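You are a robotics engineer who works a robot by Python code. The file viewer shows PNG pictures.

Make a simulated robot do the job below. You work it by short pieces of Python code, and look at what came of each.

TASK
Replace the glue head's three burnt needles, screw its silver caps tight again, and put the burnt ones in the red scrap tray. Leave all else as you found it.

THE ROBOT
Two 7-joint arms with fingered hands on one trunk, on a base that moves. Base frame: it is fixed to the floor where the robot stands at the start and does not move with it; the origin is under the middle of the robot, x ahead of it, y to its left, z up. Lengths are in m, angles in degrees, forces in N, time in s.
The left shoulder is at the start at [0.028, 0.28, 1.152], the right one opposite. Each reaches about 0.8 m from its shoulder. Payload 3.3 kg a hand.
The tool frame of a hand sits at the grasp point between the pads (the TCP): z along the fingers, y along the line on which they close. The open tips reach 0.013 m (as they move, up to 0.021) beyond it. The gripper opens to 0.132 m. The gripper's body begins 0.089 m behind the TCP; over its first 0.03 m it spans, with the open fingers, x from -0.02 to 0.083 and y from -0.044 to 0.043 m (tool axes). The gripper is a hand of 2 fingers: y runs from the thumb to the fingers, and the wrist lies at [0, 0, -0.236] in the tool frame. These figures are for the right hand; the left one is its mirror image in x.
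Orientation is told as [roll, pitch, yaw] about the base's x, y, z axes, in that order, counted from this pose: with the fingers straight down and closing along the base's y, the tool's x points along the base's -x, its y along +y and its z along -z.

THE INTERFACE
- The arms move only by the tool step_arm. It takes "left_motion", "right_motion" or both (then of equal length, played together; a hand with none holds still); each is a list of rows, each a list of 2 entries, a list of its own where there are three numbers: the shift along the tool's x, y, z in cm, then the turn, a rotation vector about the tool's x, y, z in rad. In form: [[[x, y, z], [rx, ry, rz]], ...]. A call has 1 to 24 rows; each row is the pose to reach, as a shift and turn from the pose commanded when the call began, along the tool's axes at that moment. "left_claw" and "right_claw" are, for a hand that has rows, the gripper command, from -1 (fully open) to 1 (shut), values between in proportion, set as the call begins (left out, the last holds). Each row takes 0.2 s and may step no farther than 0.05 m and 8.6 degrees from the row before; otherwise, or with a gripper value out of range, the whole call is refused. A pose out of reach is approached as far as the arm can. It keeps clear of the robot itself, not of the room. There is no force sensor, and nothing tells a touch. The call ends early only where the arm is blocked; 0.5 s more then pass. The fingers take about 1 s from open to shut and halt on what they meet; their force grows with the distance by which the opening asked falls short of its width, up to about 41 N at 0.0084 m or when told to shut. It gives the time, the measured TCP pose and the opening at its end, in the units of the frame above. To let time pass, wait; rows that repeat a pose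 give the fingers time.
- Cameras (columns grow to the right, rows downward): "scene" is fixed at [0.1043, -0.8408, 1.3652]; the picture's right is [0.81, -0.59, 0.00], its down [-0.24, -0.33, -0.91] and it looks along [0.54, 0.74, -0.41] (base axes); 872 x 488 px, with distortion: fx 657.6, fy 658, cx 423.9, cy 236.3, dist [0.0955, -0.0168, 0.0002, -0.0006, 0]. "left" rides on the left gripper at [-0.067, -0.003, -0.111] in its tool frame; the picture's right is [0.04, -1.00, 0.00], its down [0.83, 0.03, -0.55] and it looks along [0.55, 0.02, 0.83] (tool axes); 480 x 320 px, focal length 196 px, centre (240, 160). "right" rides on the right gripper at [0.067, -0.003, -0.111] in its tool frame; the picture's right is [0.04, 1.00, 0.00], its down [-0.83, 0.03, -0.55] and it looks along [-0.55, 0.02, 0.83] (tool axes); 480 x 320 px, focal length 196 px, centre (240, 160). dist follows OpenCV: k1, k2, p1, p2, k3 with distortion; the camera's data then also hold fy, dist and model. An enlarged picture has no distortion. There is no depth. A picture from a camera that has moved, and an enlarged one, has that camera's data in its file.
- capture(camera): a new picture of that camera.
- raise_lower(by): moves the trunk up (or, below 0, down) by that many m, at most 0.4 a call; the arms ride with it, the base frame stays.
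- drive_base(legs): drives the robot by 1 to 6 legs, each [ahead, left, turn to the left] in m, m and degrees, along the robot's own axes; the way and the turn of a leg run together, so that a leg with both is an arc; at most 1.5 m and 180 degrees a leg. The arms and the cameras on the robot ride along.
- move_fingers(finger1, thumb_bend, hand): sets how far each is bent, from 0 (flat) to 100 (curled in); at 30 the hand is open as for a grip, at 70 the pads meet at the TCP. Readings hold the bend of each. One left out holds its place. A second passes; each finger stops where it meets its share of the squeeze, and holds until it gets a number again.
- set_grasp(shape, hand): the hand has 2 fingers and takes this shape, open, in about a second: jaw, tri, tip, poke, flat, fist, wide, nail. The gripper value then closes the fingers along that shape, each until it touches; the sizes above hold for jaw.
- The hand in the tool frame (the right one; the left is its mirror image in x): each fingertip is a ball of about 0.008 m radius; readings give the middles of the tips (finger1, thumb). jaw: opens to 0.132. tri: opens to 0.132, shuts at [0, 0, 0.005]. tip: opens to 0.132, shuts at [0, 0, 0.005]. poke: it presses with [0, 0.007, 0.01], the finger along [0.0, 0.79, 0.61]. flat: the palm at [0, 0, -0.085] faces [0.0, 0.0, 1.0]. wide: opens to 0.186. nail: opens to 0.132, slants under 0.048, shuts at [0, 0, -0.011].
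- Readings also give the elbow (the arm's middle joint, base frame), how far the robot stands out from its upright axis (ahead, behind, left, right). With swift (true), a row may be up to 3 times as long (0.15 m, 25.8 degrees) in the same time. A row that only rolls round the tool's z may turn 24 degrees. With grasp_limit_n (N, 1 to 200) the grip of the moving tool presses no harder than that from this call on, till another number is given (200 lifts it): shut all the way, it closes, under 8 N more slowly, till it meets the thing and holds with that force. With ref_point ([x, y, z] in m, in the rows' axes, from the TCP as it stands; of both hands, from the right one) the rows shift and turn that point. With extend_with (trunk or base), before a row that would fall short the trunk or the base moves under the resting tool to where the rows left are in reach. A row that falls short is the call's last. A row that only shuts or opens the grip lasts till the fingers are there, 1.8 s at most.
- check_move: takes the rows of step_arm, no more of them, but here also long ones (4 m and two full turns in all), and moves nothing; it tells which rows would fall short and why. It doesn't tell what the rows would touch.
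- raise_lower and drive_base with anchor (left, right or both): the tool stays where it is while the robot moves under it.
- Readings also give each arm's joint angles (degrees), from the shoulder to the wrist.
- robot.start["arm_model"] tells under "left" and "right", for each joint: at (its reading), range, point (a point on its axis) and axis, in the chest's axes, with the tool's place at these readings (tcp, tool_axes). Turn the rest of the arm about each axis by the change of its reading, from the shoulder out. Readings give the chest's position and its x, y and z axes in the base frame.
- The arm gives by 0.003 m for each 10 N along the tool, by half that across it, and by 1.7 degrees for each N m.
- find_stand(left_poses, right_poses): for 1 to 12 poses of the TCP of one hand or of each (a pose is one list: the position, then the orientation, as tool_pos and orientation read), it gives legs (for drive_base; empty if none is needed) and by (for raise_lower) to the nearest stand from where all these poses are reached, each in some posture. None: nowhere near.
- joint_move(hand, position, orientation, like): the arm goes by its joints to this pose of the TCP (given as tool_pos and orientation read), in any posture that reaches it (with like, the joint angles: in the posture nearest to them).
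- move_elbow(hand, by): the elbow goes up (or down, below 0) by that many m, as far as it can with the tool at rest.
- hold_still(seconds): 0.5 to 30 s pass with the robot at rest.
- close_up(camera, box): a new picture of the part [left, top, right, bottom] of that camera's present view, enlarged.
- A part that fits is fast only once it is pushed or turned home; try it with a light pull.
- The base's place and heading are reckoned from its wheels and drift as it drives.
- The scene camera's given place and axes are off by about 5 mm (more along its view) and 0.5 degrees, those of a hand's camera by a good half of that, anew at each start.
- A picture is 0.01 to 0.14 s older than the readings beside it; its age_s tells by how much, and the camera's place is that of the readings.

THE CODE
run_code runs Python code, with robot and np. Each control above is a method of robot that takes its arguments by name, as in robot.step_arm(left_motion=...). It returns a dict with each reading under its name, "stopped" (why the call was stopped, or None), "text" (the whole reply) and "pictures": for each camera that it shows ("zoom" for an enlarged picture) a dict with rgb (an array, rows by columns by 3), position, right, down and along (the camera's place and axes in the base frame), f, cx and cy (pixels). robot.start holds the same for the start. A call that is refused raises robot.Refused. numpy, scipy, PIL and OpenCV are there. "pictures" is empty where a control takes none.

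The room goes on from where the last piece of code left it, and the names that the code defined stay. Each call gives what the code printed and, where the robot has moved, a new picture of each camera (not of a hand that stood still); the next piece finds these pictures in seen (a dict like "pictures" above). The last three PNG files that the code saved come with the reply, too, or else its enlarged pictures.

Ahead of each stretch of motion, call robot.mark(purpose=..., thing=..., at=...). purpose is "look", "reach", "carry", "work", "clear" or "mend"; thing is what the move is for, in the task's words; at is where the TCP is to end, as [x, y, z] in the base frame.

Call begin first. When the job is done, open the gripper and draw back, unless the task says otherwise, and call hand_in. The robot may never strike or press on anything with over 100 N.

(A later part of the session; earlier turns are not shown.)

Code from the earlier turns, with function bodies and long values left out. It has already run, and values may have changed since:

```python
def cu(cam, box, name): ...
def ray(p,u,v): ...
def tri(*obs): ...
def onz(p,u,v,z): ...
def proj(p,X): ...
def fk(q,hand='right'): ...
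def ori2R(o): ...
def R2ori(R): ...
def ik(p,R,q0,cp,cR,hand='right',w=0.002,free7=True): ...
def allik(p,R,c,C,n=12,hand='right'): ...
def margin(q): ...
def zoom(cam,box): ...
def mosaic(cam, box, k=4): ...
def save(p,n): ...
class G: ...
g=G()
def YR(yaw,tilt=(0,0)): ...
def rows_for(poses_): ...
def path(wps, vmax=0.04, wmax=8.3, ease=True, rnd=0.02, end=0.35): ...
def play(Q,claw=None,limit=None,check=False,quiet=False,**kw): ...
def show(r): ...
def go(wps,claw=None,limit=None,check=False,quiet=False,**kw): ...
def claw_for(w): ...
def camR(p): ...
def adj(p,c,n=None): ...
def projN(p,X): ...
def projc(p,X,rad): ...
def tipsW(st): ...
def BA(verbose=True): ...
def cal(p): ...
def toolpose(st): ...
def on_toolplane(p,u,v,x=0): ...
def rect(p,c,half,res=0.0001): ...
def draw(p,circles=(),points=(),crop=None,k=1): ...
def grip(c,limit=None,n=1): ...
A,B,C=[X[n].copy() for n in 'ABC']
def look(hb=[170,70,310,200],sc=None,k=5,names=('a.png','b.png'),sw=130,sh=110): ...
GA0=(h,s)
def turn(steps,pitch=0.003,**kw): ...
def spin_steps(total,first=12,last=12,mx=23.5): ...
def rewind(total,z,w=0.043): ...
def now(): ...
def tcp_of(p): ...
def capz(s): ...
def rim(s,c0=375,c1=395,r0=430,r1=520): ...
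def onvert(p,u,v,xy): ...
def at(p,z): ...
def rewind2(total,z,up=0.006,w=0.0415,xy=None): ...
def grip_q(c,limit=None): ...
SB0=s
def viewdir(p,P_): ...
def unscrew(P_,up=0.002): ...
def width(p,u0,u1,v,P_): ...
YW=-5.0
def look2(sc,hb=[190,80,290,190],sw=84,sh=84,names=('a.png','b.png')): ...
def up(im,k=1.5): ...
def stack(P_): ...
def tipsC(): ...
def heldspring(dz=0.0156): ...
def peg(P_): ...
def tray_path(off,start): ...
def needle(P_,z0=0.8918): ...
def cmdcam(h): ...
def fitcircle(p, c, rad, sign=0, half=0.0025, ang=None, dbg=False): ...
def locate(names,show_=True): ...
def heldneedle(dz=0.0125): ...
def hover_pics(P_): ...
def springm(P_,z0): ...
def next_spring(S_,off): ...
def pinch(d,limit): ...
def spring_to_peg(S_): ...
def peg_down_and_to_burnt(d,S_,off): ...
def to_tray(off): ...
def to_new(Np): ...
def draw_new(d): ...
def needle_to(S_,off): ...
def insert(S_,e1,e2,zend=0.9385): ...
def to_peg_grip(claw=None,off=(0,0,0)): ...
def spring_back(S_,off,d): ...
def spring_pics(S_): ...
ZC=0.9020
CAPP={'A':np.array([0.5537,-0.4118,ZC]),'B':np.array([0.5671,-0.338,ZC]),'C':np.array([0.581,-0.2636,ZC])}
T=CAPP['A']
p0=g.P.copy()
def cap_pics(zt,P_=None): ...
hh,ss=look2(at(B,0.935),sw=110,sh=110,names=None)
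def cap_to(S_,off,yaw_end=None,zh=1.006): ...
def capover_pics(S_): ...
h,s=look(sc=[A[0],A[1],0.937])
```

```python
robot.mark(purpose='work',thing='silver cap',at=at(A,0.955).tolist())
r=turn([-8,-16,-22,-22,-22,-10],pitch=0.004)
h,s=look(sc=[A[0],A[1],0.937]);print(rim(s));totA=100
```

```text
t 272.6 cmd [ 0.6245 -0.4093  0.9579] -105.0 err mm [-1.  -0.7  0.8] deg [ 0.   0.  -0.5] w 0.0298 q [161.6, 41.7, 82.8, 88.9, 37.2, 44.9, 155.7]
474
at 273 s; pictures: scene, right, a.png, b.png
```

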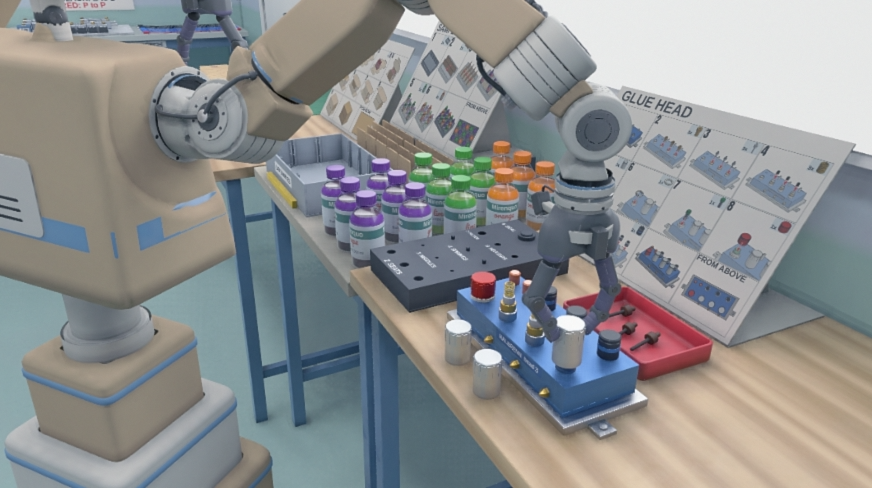

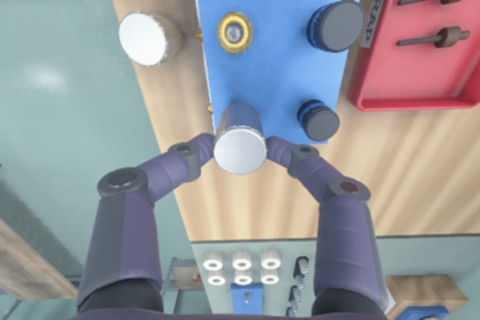

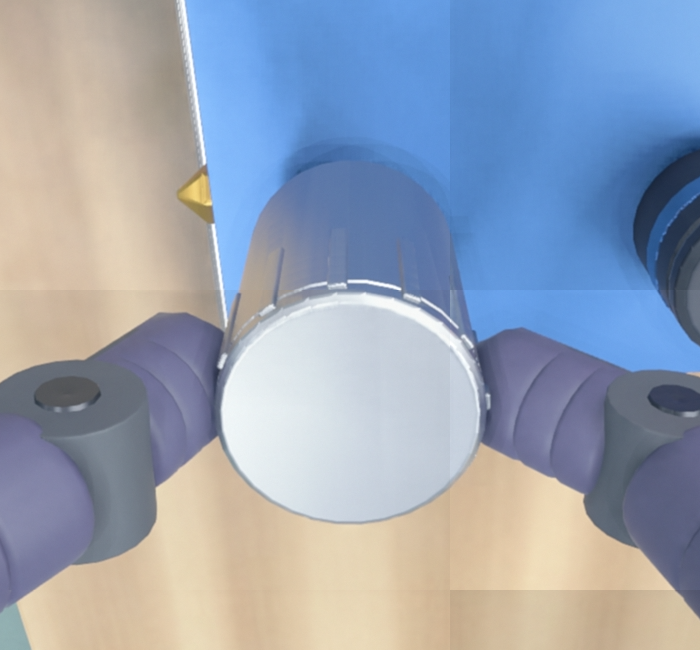

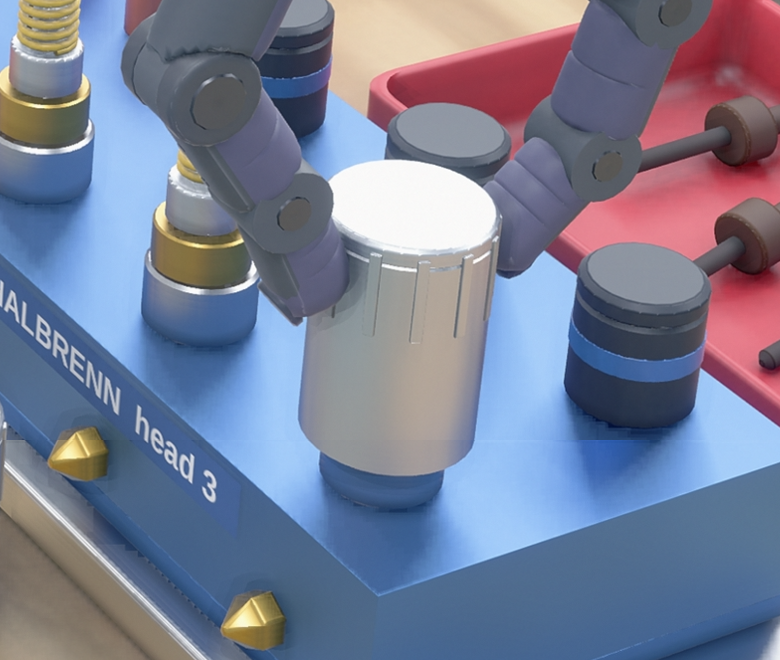

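```python
def captop(tot): return 0.961+0.002*max(0,1080-tot)/360
def screw_stroke(S_,tot,amount=333,limit=20,up=0.002,steps=None,back=None):
    r=rewind2(back or amount,captop(tot)-0.0048,up=up,xy=S_[:2]+np.array([0,0.0004]))
    if r['stopped']: return r
    grip(1.0,limit=limit)
    return turn(steps or spin_steps(-amount,first=10,last=10),pitch=0.002)
for k in range(2):
    r=screw_stroke(A,totA);totA+=333
    if r['stopped']: break
    h,s=look(sc=[A[0],A[1],0.937],names=None);print(totA,rim(s),'expected',472.2+totA/360*8.6)
save(h,'a.png');save(s,'b.png')
```

```text
t 277.5 cmd [ 0.6247 -0.4095  0.9616] 228.0 err mm [ 1.4  0.7 -0.4] deg [0.  0.  0.1] w 0.0415 q [142.6, 47.5, 71.6, 81.2, 72.0, 34.2, -160.2]
t 278.8 cmd [ 0.6247 -0.4095  0.9616] 228.0 err mm [-0.4 -0.9 -1.9] deg [ 0.1  0.1 -0. ] w 0.0303 q [142.5, 47.6, 71.6, 81.3, 72.0, 34.2, -160.1]
t 282.4 cmd [ 0.6247 -0.4095  0.9598] -105.0 err mm [-0.9 -1.4 -0.9] deg [ 0.2  0.  -0.2] w 0.0296 q [162.1, 41.9, 82.9, 88.7, 36.8, 45.3, 155.3]
433 483 expected 482.5438888888889
t 286.9 cmd [ 0.6247 -0.4095  0.9598] 228.0 err mm [-0.3 -0.2 -1. ] deg [-0.   0.1  0.1] w 0.0421 q [141.1, 48.1, 71.4, 80.9, 73.4, 33.0, -159.7]
t 288.3 cmd [ 0.6247 -0.4095  0.9598] 228.0 err mm [-0.4 -1.5 -0.2] deg [ 0.   0.  -0.1] w 0.029 q [141.1, 48.2, 71.4, 81.0, 73.4, 33.0, -159.6]
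t 291.9 cmd [ 0.6247 -0.4095  0.9579] -105.0 err mm [-1.3  0.1 -1.5] deg [ 0.2  0.3 -0.6] w 0.0277 q [161.1, 42.2, 82.7, 88.5, 38.0, 44.9, 156.4]
766 491 expected 490.49888888888887
at 292 s; pictures: scene, a.png, b.png
```

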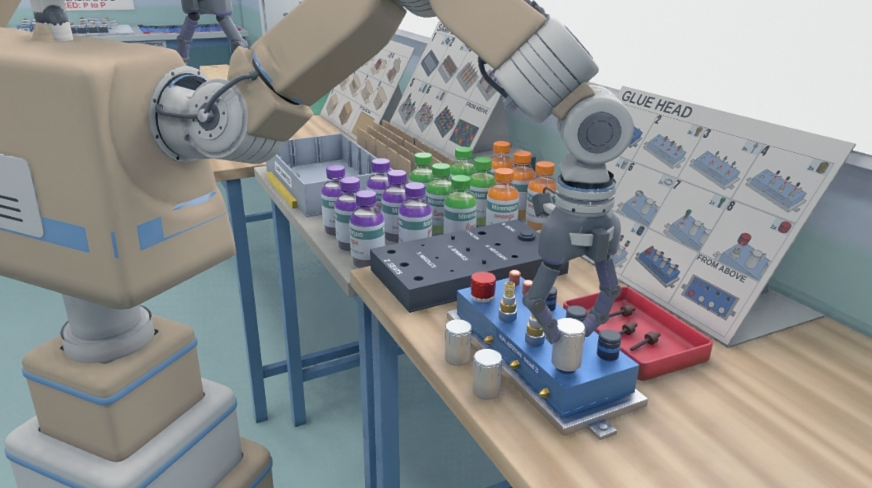

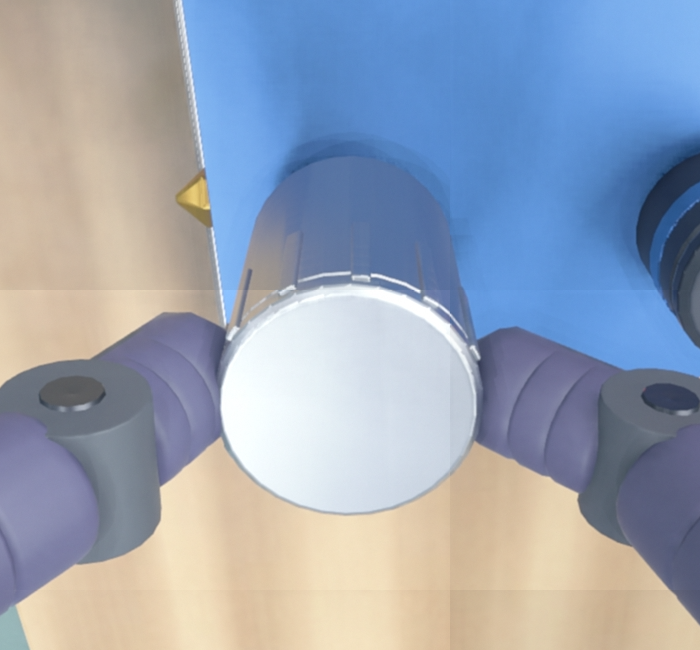

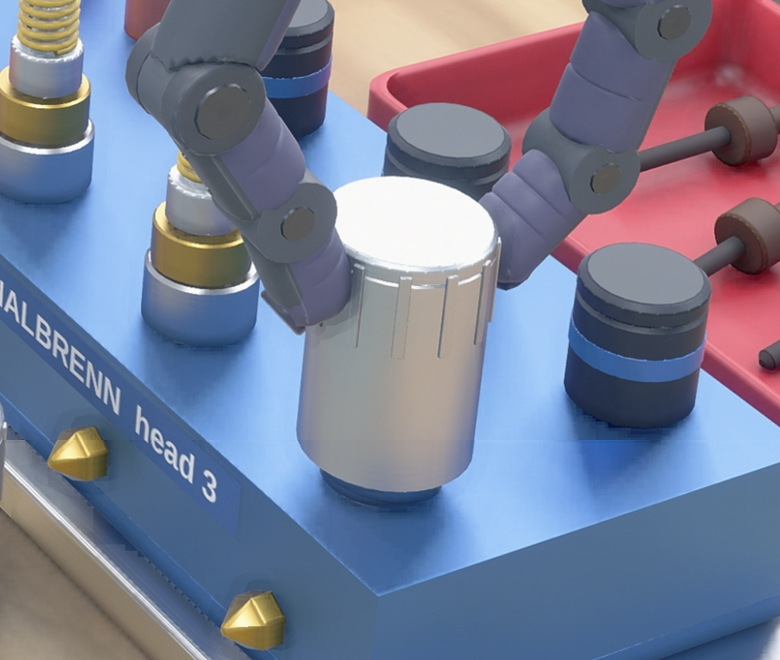

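```python
r=screw_stroke(A,totA,limit=200,back=338,steps=[-10]+[-23]*11+[-17,-10]);totA+=290
h,s=look(sc=[A[0],A[1],0.937],names=None);print(totA,rim(s));T1=(h,s)
r=turn([-8,-8,-8,-8,-6],pitch=0.001);totA+=38
h,s=look(sc=[A[0],A[1],0.937],names=None);print(totA,rim(s));T2=(h,s)
save(np.hstack([T1[0]['rgb'][130:530,180:530],T2[0]['rgb'][130:530,180:530]]),'a.png')
save(np.hstack([up(x['rgb'][160:530,270:530],1.5) for x in (GA0[1],T1[1],T2[1])]),'b.png')
```

```text
t 296.6 cmd [ 0.6247 -0.4095  0.9579] 233.0 err mm [ 1.4 -0.4 -0.2] deg [-0.1 -0.1 -0. ] w 0.0409 q [142.2, 47.6, 72.4, 81.7, 71.2, 33.8, -165.6]
t 297.8 cmd [ 0.6247 -0.4095  0.9579] 233.0 err mm [ 0.8 -1.7 -1.9] deg [ 0.   0.  -0.2] w 0.0284 q [142.2, 47.7, 72.3, 81.9, 71.1, 33.7, -165.6]
t 301.1 cmd [ 0.6247 -0.4095  0.9563] -57.0 err mm [-0.3 -0.  -0.6] deg [ 0.1 -0.3 -0.1] w 0.0283 q [157.6, 43.1, 80.4, 87.8, 45.1, 42.9, 111.2]
1056 498
t 302.5 cmd [ 0.6247 -0.4095  0.9562] -95.0 err mm [ 0.4 -1.8 -1. ] deg [-0.  -0.5  0.5] w 0.0285 q [158.8, 42.7, 81.1, 88.4, 42.6, 43.0, 147.3]
1094 498
at 303 s; pictures: scene, right, a.png, b.png
```

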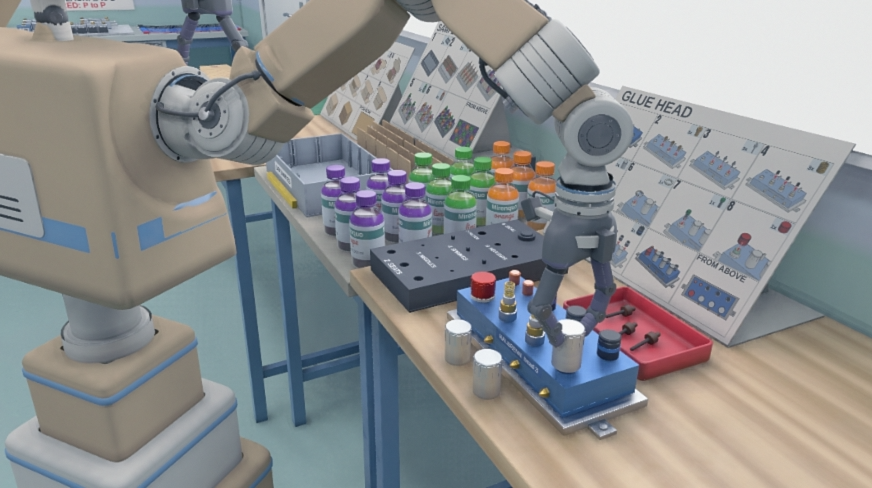

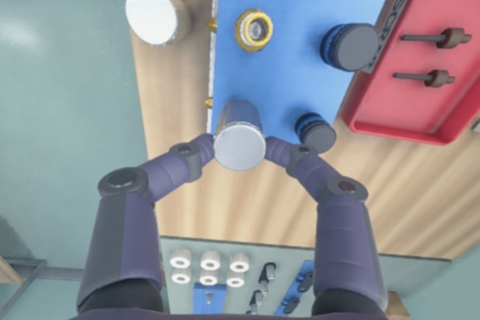

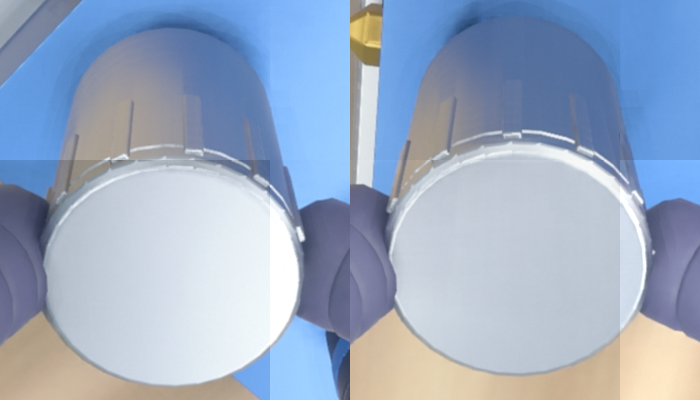

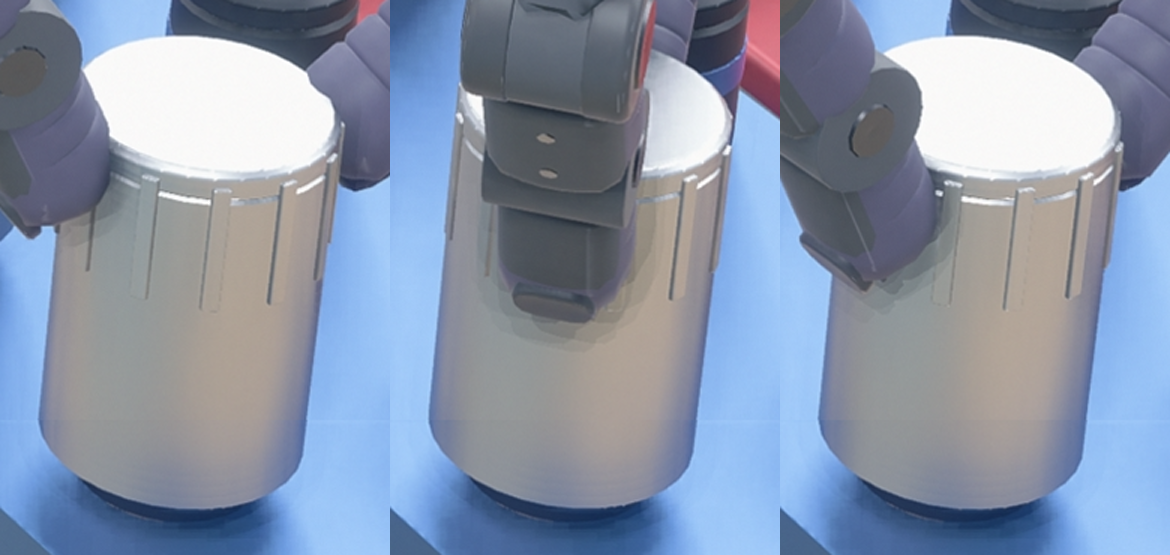

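```python
r=turn([-7,-7],pitch=0)
h,s=look(sc=[A[0],A[1],0.937],names=None);print(rim(s));T3=(h,s)
save(np.hstack([T2[0]['rgb'][130:530,180:530],T3[0]['rgb'][130:530,180:530]]),'a.png')
save(np.vstack([up(x['rgb'][230:380,270:530],3) for x in (T2[1],T3[1])]),'b.png')
```

```text
t 303.4 cmd [ 0.6247 -0.4095  0.9562] -109.0 err mm [-1.2 -5.8 -1.2] deg [-0.1 -0.2 -0.1] w 0.028 q [161.3, 42.3, 82.4, 88.7, 37.9, 44.3, 159.4]
498
at 303 s; pictures: scene, right, a.png, b.png
```

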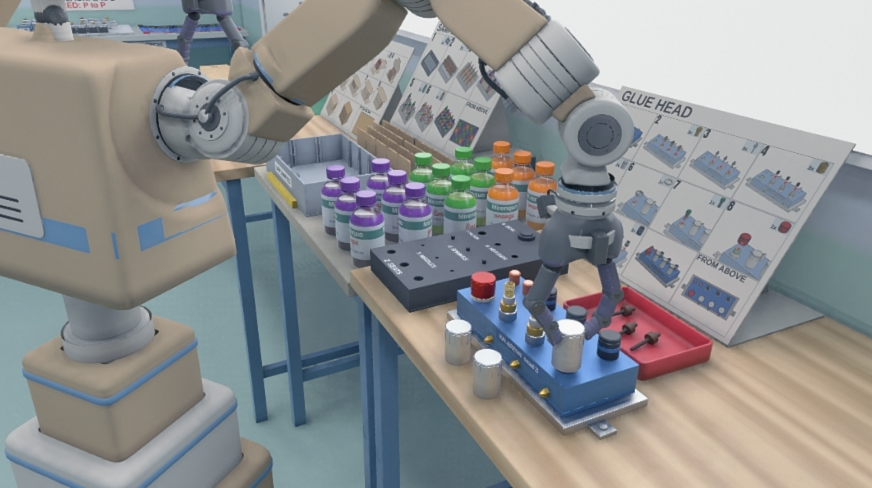

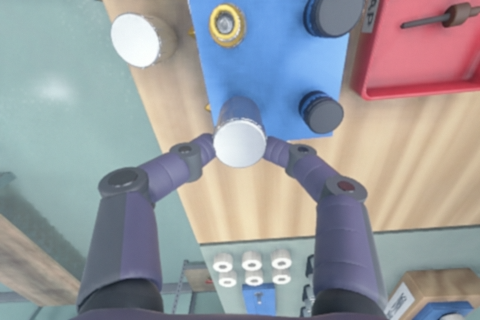

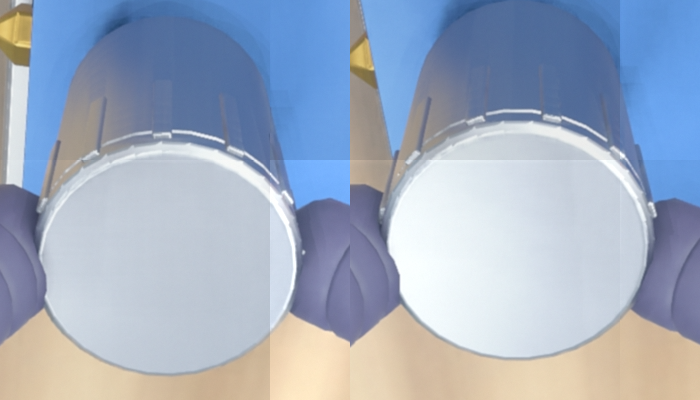

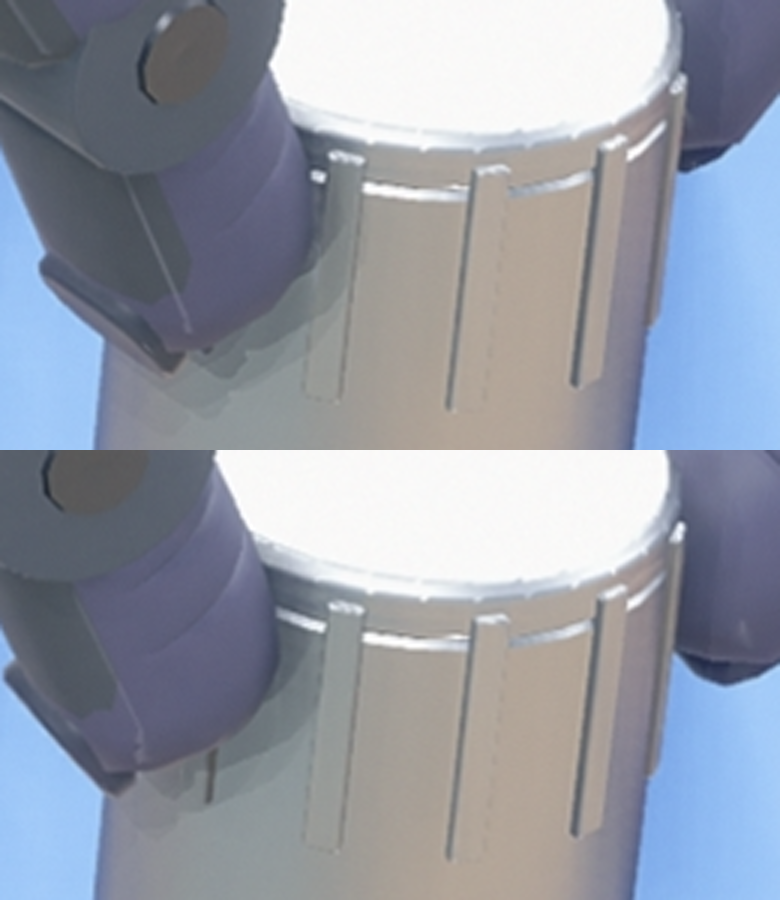

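```python
def next_cap(n):
    robot.mark(purpose='clear',thing='silver cap',at=at(g.P,0.985).tolist())
    grip(claw_for(0.047))
    T=CAPP[n]+[-0.0003,0.0003,0];p0=g.P.copy();y0=g.yaw
    robot.mark(purpose='reach',thing='silver cap',at=at(T,0.8975).tolist())
    r=go([(at(p0,0.98),y0+8,0.014),(at(0.85*p0+0.15*T,0.99),y0+25,0.02),(at(0.1*p0+0.9*T,0.985),YW-15,0.03),(at(T,0.96),YW,0.03),(at(T,0.92),YW,0.025),(at(T,0.8975),YW,0.011)])
    return cap_pics(ZC)
h,s=next_cap('B')
```

```text
t 304.4 cmd [ 0.6247 -0.4095  0.9562] -109.0 err mm [ 1.7 -0.1  0.1] deg [ 0.2 -0.3 -0.2] w 0.0489 q [161.6, 42.3, 82.6, 88.5, 38.0, 44.7, 159.9]
t 308.3 cmd [ 0.5668 -0.3377  0.8975] -5.0 err mm [-0.3 -1.2 -1.6] deg [ 0.3 -0.1  0. ] w 0.0485 q [134.2, 41.1, 80.3, 114.8, 58.9, 19.1, 48.9]
at 308 s; pictures: scene, right, a.png, b.png
```

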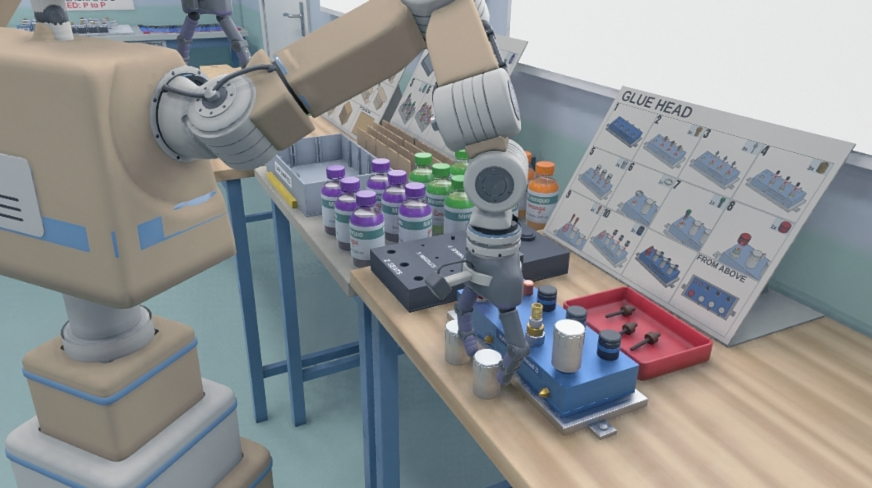

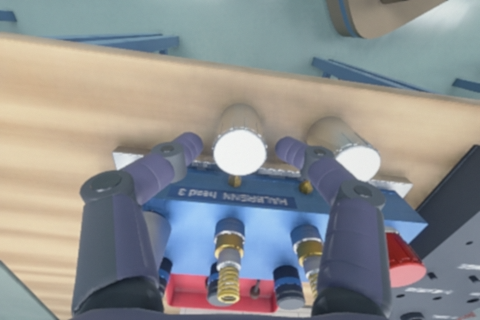

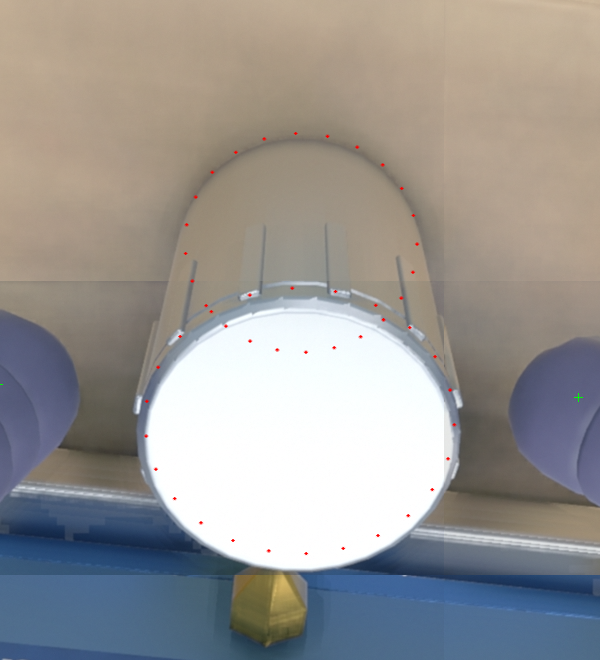

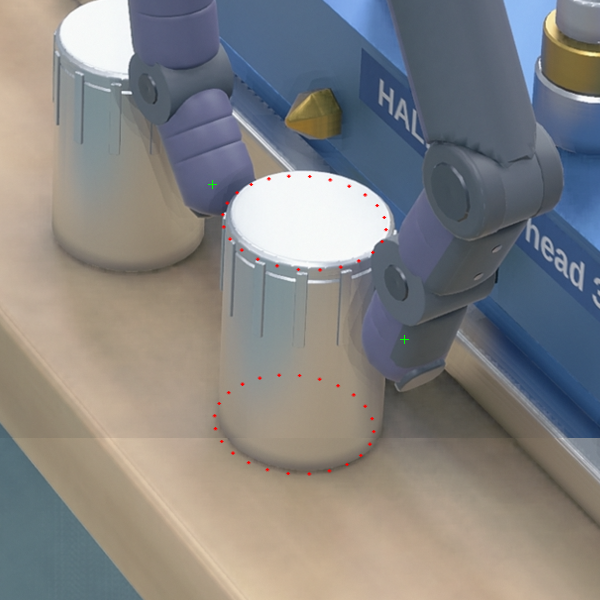

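```python
go([(g.P+[0.001,-0.0003,0],g.yaw)])
h,s=cap_to(B,np.array([-0.0002,0.0005,0]))
```

```text
t 308.8 cmd [ 0.5678 -0.338   0.8975] -5.0 err mm [ 0.3  0.2 -0.4] deg [ 0.2 -0.1  0. ] w 0.0485 q [134.2, 40.9, 80.3, 114.8, 58.9, 19.1, 49.0]
t 310.4 cmd [ 0.5678 -0.338   0.8975] -5.0 err mm [ 0.3  0.2 -0.6] deg [ 0.2 -0.1  0. ] w 0.0295 q [134.2, 40.9, 80.3, 114.8, 58.9, 19.1, 49.0]
t 312.7 cmd [ 0.6351 -0.3483  1.006 ] -5.0 err mm [-0.6  0.  -0.1] deg [ 0.3 -0.  -0. ] w 0.0295 q [144.9, 31.7, 74.2, 96.5, 66.0, 40.1, 69.5]
at 313 s; pictures: scene, right, a.png, b.png
```

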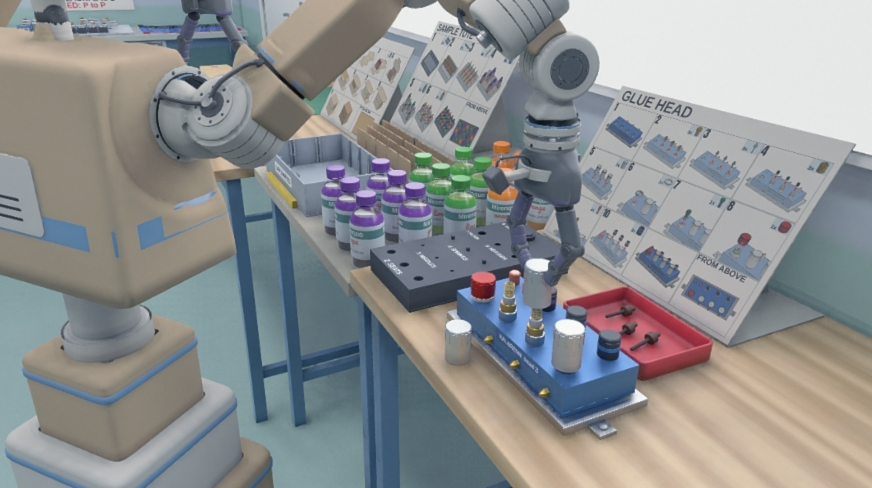

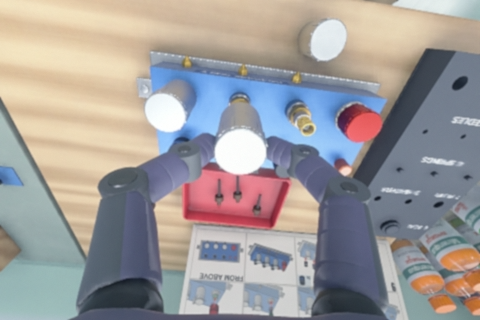

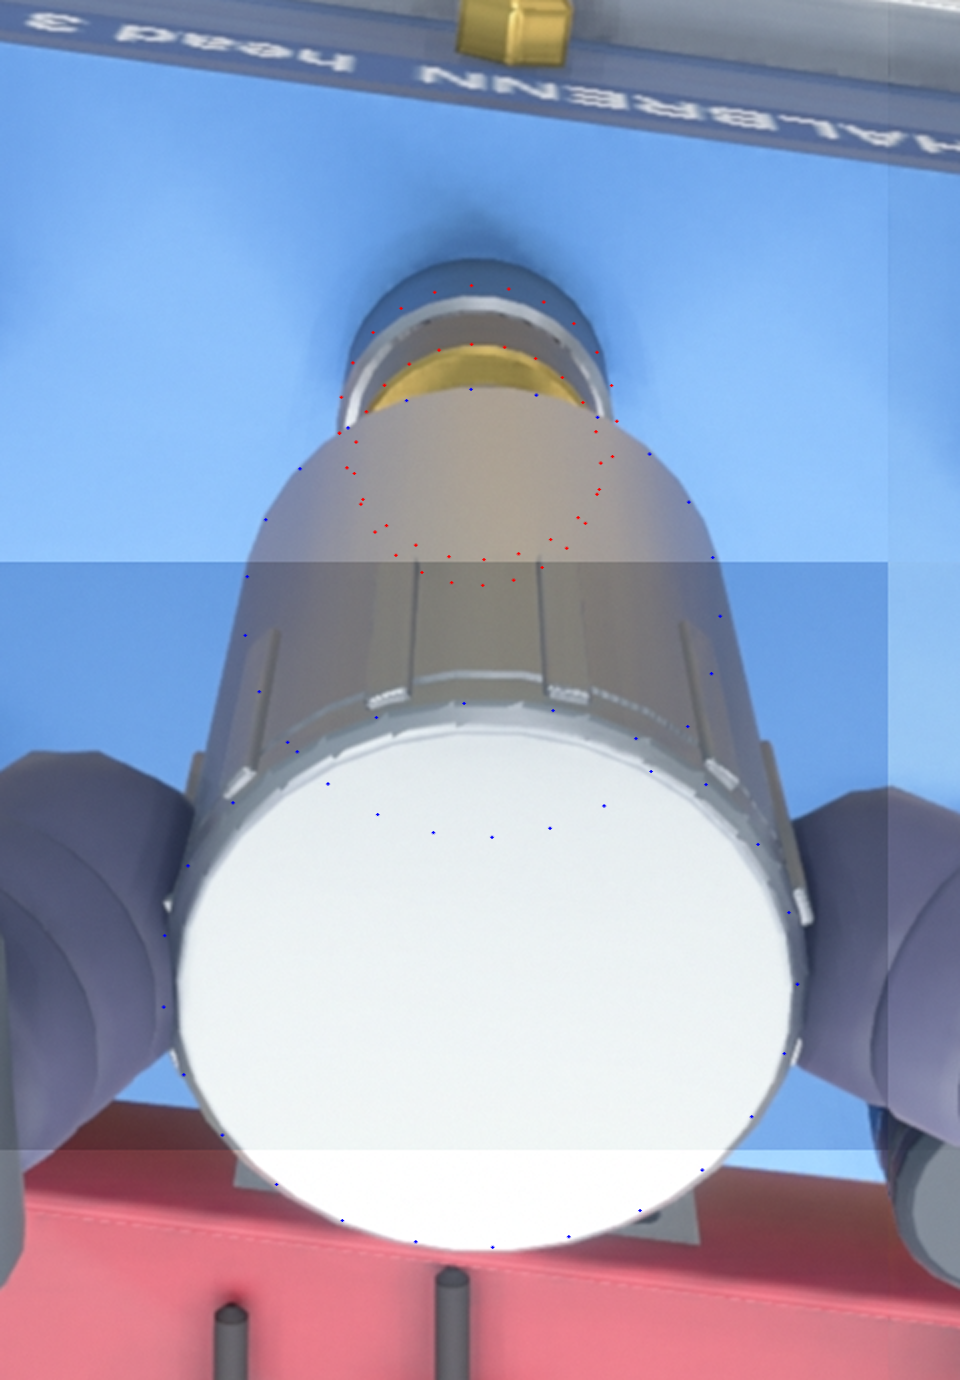

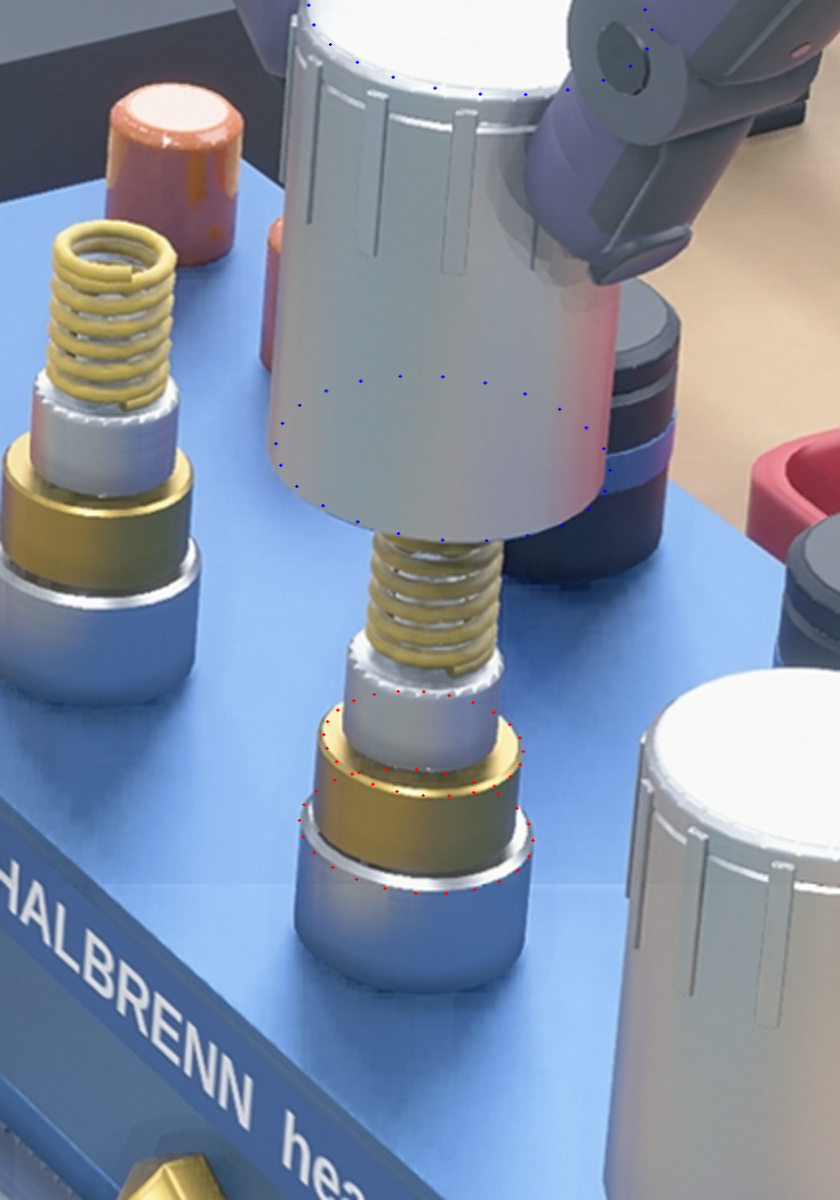

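```python
def start_cap(S_,d,ref):
    T=g.P+np.r_[d,0]
    r=go([(at(T,0.99),g.yaw,0.009),(at(T,0.975),g.yaw,0.009),(at(T,0.9595),g.yaw,0.005)])
    h,s=look(sc=at(S_,0.937),names=None);r0=rim(ref);print('rim',rim(s),'tight',r0)
    if not(r0-28<=rim(s)<=r0-21):
        save(h,'a.png');save(s,'b.png');return h,s
    robot.mark(purpose='work',thing='silver cap',at=at(S_,0.956).tolist())
    r=turn([-8,-16,-22,-22,-22,-10],pitch=0.004)
    h,s=look(sc=at(S_,0.937));print('rim',rim(s));return h,s
h,s=start_cap(B,[0.0006,-0.0008],SB0)
```

```text
t 314.6 cmd [ 0.6357 -0.3491  0.9595] -5.0 err mm [ 0.8 -0.1 -0.1] deg [ 0.2 -0.1  0. ] w 0.0294 q [139.6, 35.3, 79.2, 99.0, 63.1, 33.0, 66.6]
rim 460 tight 485
t 316.4 cmd [ 0.6357 -0.3491  0.9584] -105.0 err mm [-0.9  1.5  1.6] deg [ 0.3 -0.3 -0. ] w 0.0301 q [153.1, 32.9, 86.6, 102.3, 41.5, 38.2, 158.4]
rim 463
at 316 s; pictures: scene, right, a.png, b.png
```

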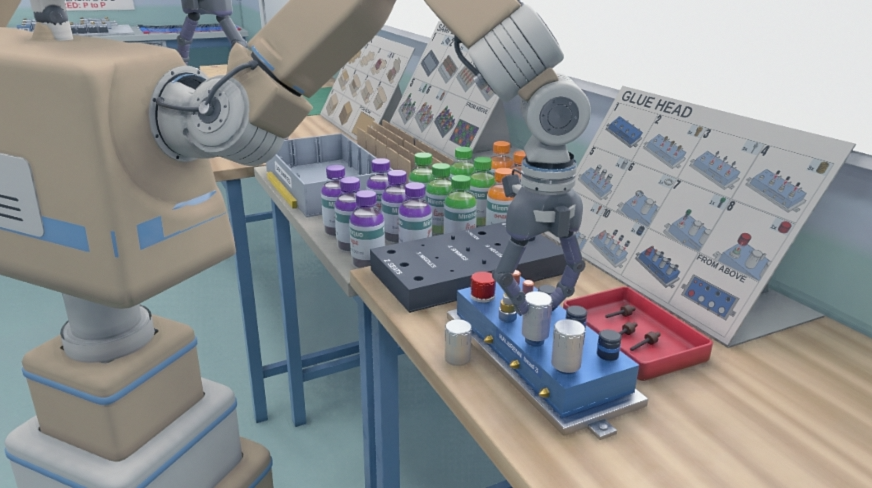

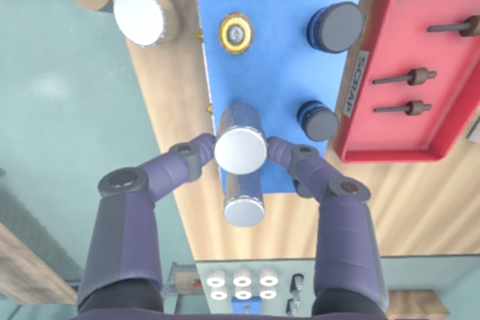

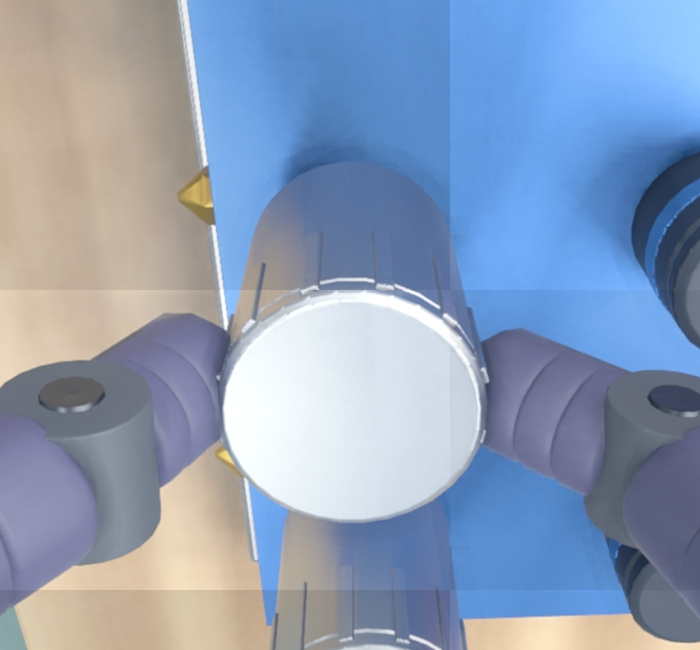

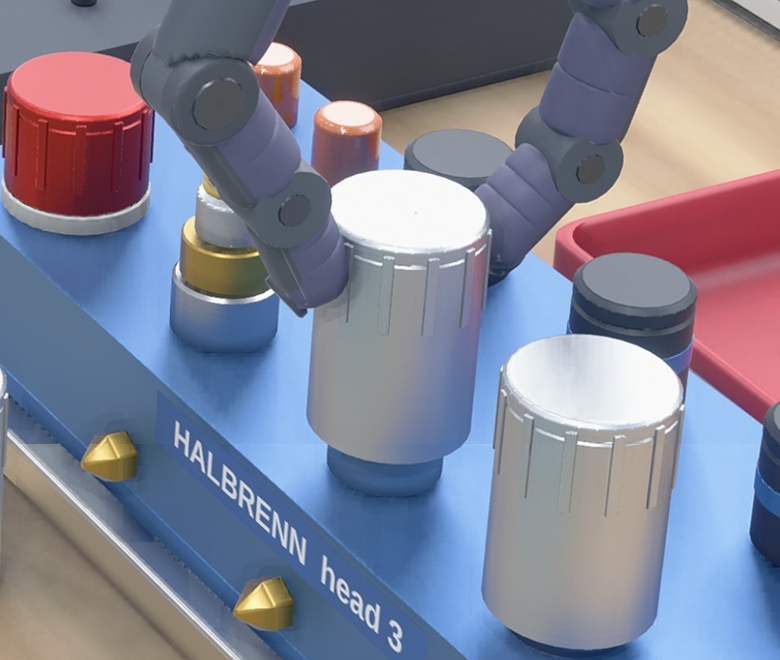

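```python
def screw_down(S_,ref,up,full=333):
    tot=100;r0=rim(ref)
    for k in range(2):
        r=screw_stroke(S_,tot,amount=full,up=up);tot+=full
        if r['stopped']: return
        h,s=look(sc=at(S_,0.937),names=None);print(tot,rim(s),'expected',round(r0-(1080-tot)/360*8.2,1))
    rest=1088-tot
    r=screw_stroke(S_,tot,limit=200,up=up,back=338,steps=[-10]+[-(rest-52)/12]*12+[-16,-10,-8,-8]);tot+=rest
    if r['stopped']: return
    h1,s1=look(sc=at(S_,0.937),names=None);print(tot,rim(s1),r0)
    r=turn([-7,-7],pitch=0)
    h2,s2=look(sc=at(S_,0.937),names=None);print(rim(s2))
    save(np.hstack([h1['rgb'][130:530,180:530],h2['rgb'][130:530,180:530]]),'a.png')
    save(np.vstack([up_(x['rgb'][230:380,270:530],3) for x in (s1,s2)]),'b.png');save(s2,'c.png')
up_=up
screw_down(B,SB0,0.005)
```

```text
t 321.3 cmd [ 0.6353 -0.3484  0.9616] 228.0 err mm [ 0.3 -0.6 -0.6] deg [0.1 0.1 0.1] w 0.0426 q [133.0, 36.6, 75.7, 97.6, 72.7, 29.5, -163.2]
t 322.7 cmd [ 0.6353 -0.3484  0.9616] 228.0 err mm [-0.1 -0.5 -1. ] deg [ 0.1 -0.1 -0.1] w 0.0295 q [133.1, 36.7, 75.8, 97.6, 72.7, 29.5, -162.9]
t 326.3 cmd [ 0.6353 -0.3484  0.9598] -105.0 err mm [-0.7  0.3  0.3] deg [ 0.   0.  -0.3] w 0.0284 q [159.7, 32.1, 91.0, 103.4, 29.3, 40.1, 154.1]
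433 470 expected 470.3
t 331.0 cmd [ 0.6353 -0.3484  0.9598] 228.0 err mm [-0.  -1.6  0.5] deg [-0.1 -0.1 -0.2] w 0.0427 q [133.1, 36.6, 76.2, 97.8, 71.9, 29.4, -163.2]
t 332.3 cmd [ 0.6353 -0.3484  0.9598] 228.0 err mm [ 0.7 -1.8 -1. ] deg [ 0.1  0.1 -0.5] w 0.0295 q [133.2, 36.6, 76.3, 97.6, 71.9, 29.5, -162.7]
t 335.9 cmd [ 0.6353 -0.3484  0.9579] -105.0 err mm [ 0.8  0.  -0.5] deg [ 0.   0.1 -0.1] w 0.0281 q [157.4, 32.4, 89.9, 102.8, 33.3, 39.8, 155.7]
766 478 expected 477.8
t 340.5 cmd [ 0.6353 -0.3484  0.9579] 233.0 err mm [ 1.2 -0.9 -0.4] deg [ 0.1  0.1 -0.1] w 0.0411 q [133.6, 36.7, 76.6, 97.5, 71.4, 29.7, -168.3]
t 341.6 cmd [ 0.6353 -0.3484  0.9579] 233.0 err mm [ 0.3 -1.1 -1.6] deg [ 0.1  0.3 -0.2] w 0.0284 q [133.6, 36.7, 76.6, 97.7, 71.4, 29.7, -168.3]
t 345.4 cmd [ 0.6353 -0.3484  0.9562] -89.0 err mm [-0.2 -0.3 -0.8] deg [ 0.1 -0.1  0.3] w 0.0288 q [155.8, 32.6, 89.0, 103.3, 35.7, 38.4, 139.8]
1088 485 485
t 346.3 cmd [ 0.6353 -0.3484  0.9562] -103.0 err mm [-1.4 -5.2 -1.5] deg [-0.6 -0.1  0.4] w 0.0287 q [157.5, 32.3, 90.1, 103.6, 32.1, 38.5, 152.3]
485
at 346 s; pictures: scene, right, a.png, b.png, c.png
```

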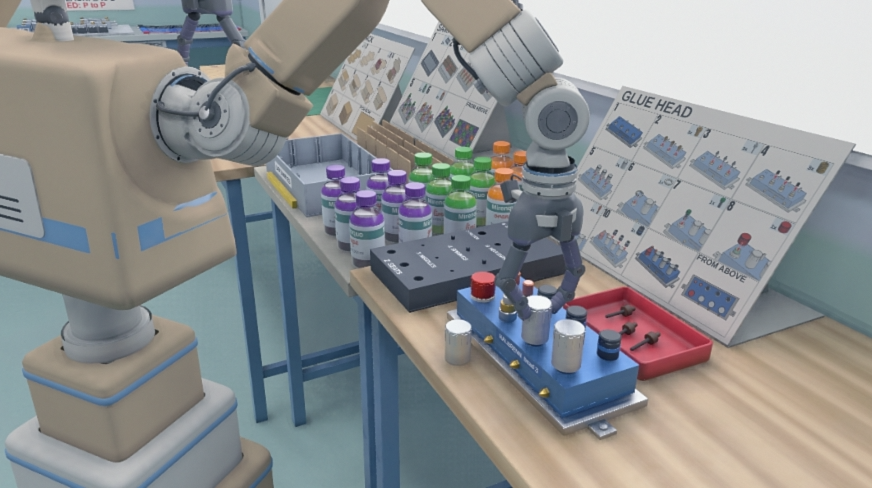

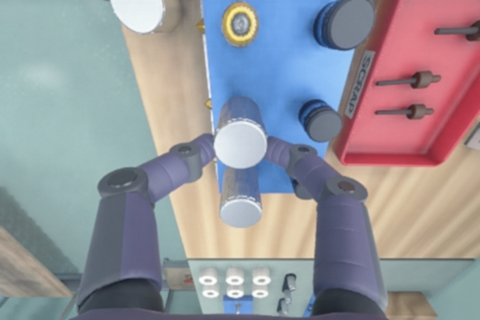

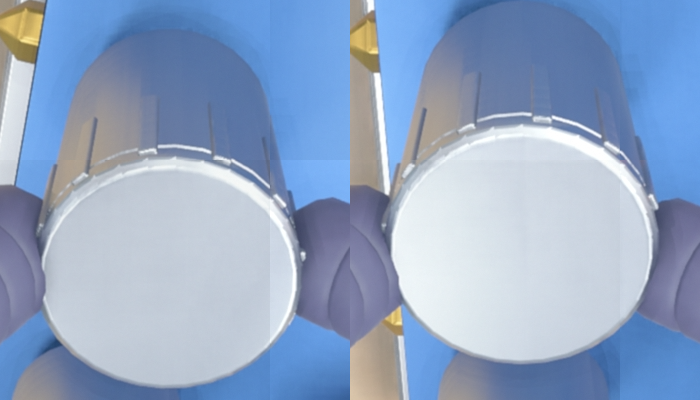

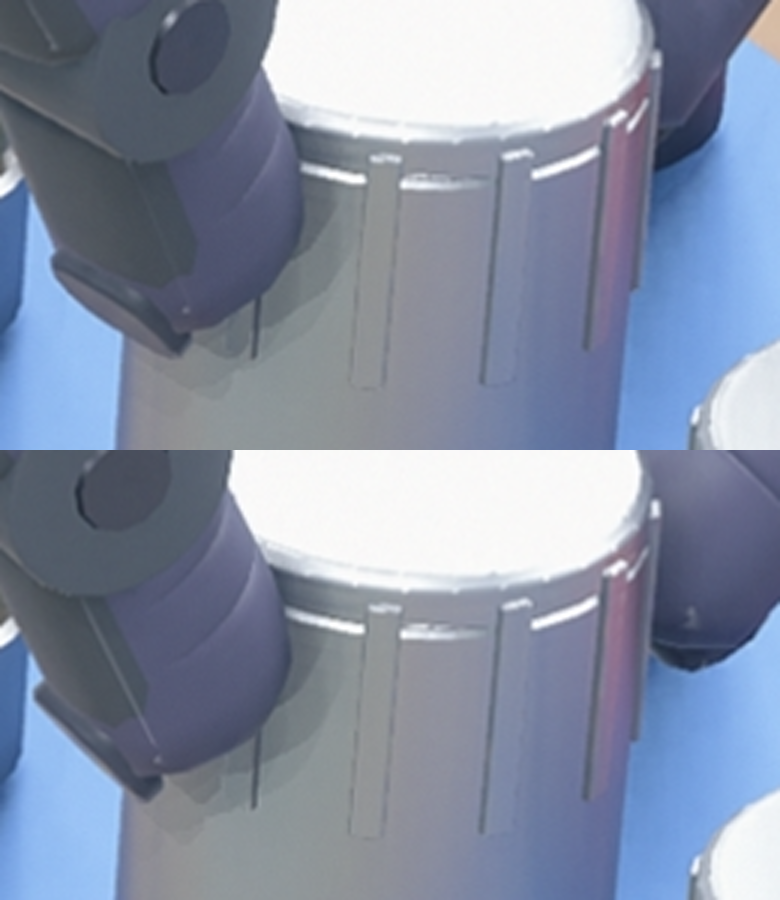

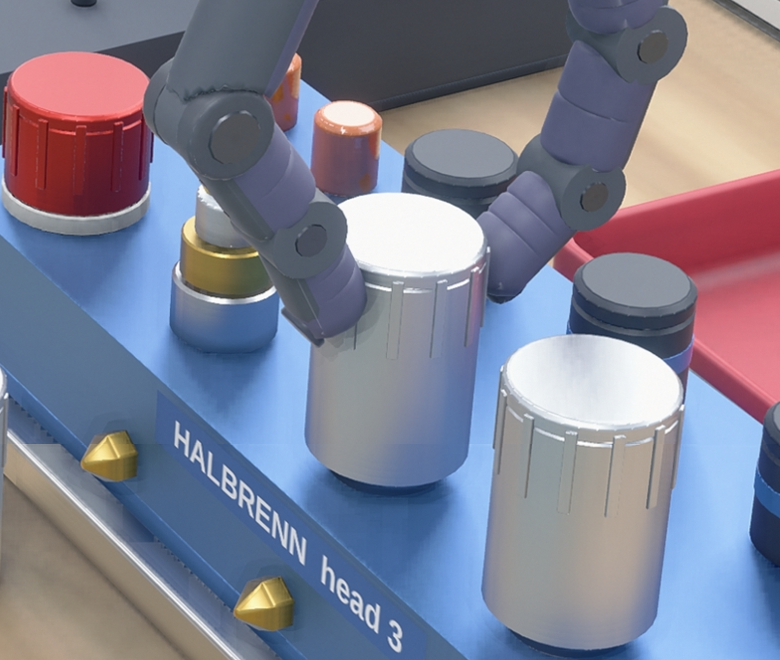

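```python
CAPP['C']=CAPP['C']+[0.0006,0,0]
h,s=next_cap('C')
```

```text
t 347.6 cmd [ 0.6353 -0.3484  0.9562] -103.0 err mm [ 0.5  0.2 -1.1] deg [-0.2 -0.1 -0.1] w 0.0471 q [157.7, 32.4, 90.4, 103.4, 32.2, 39.0, 153.0]
t 351.5 cmd [ 0.5813 -0.2633  0.8975] -5.0 err mm [ 0.8 -1.4 -1.1] deg [ 0.   0.  -0.3] w 0.0467 q [137.7, 28.0, 89.7, 129.8, 47.1, 15.7, 49.2]
at 352 s; pictures: scene, right, a.png, b.png
```

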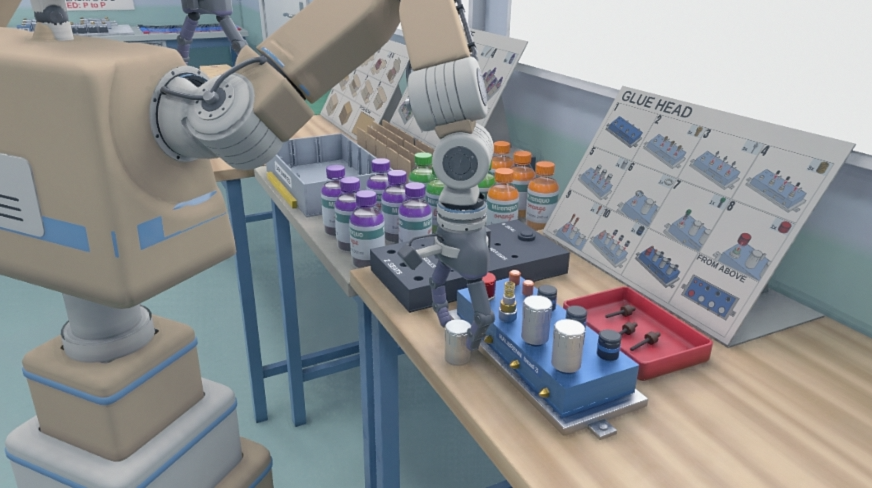

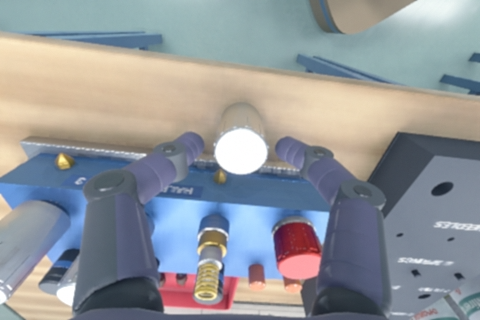

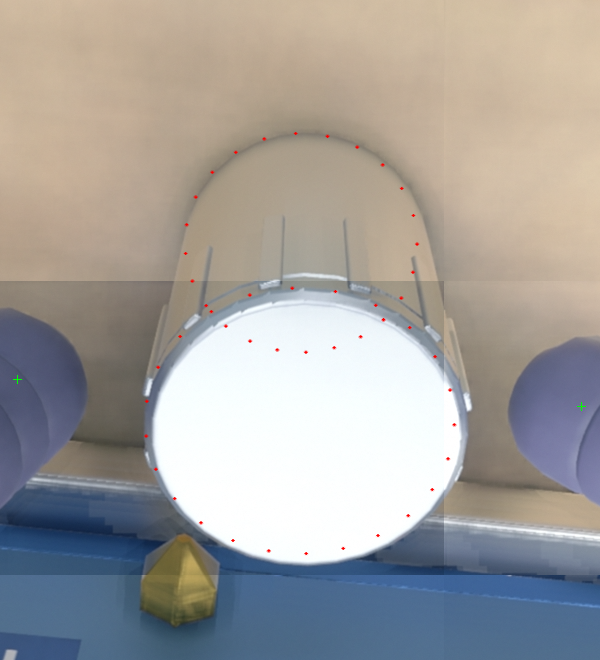

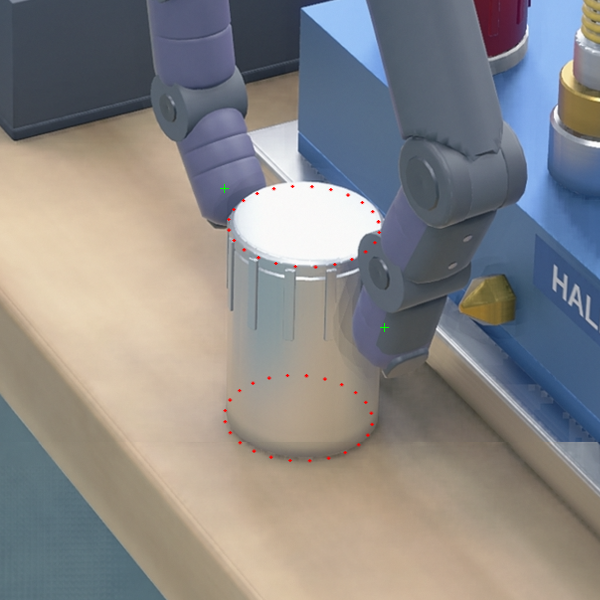

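```python
h,s=cap_to(C,np.array([0.0001,0.0003,0]))
```

```text
t 353.0 cmd [ 0.5813 -0.2633  0.8975] -5.0 err mm [ 0.8 -1.5 -1. ] deg [ 0.   0.  -0.4] w 0.0264 q [137.7, 28.0, 89.6, 129.8, 47.2, 15.7, 49.2]
t 355.4 cmd [ 0.646  -0.2876  1.006 ] -5.0 err mm [ 0.5 -0.2 -0.5] deg [ 0.1  0.1 -0. ] w 0.0261 q [147.6, 19.3, 84.4, 110.1, 51.8, 40.9, 66.0]
at 355 s; pictures: scene, right, a.png, b.png
```

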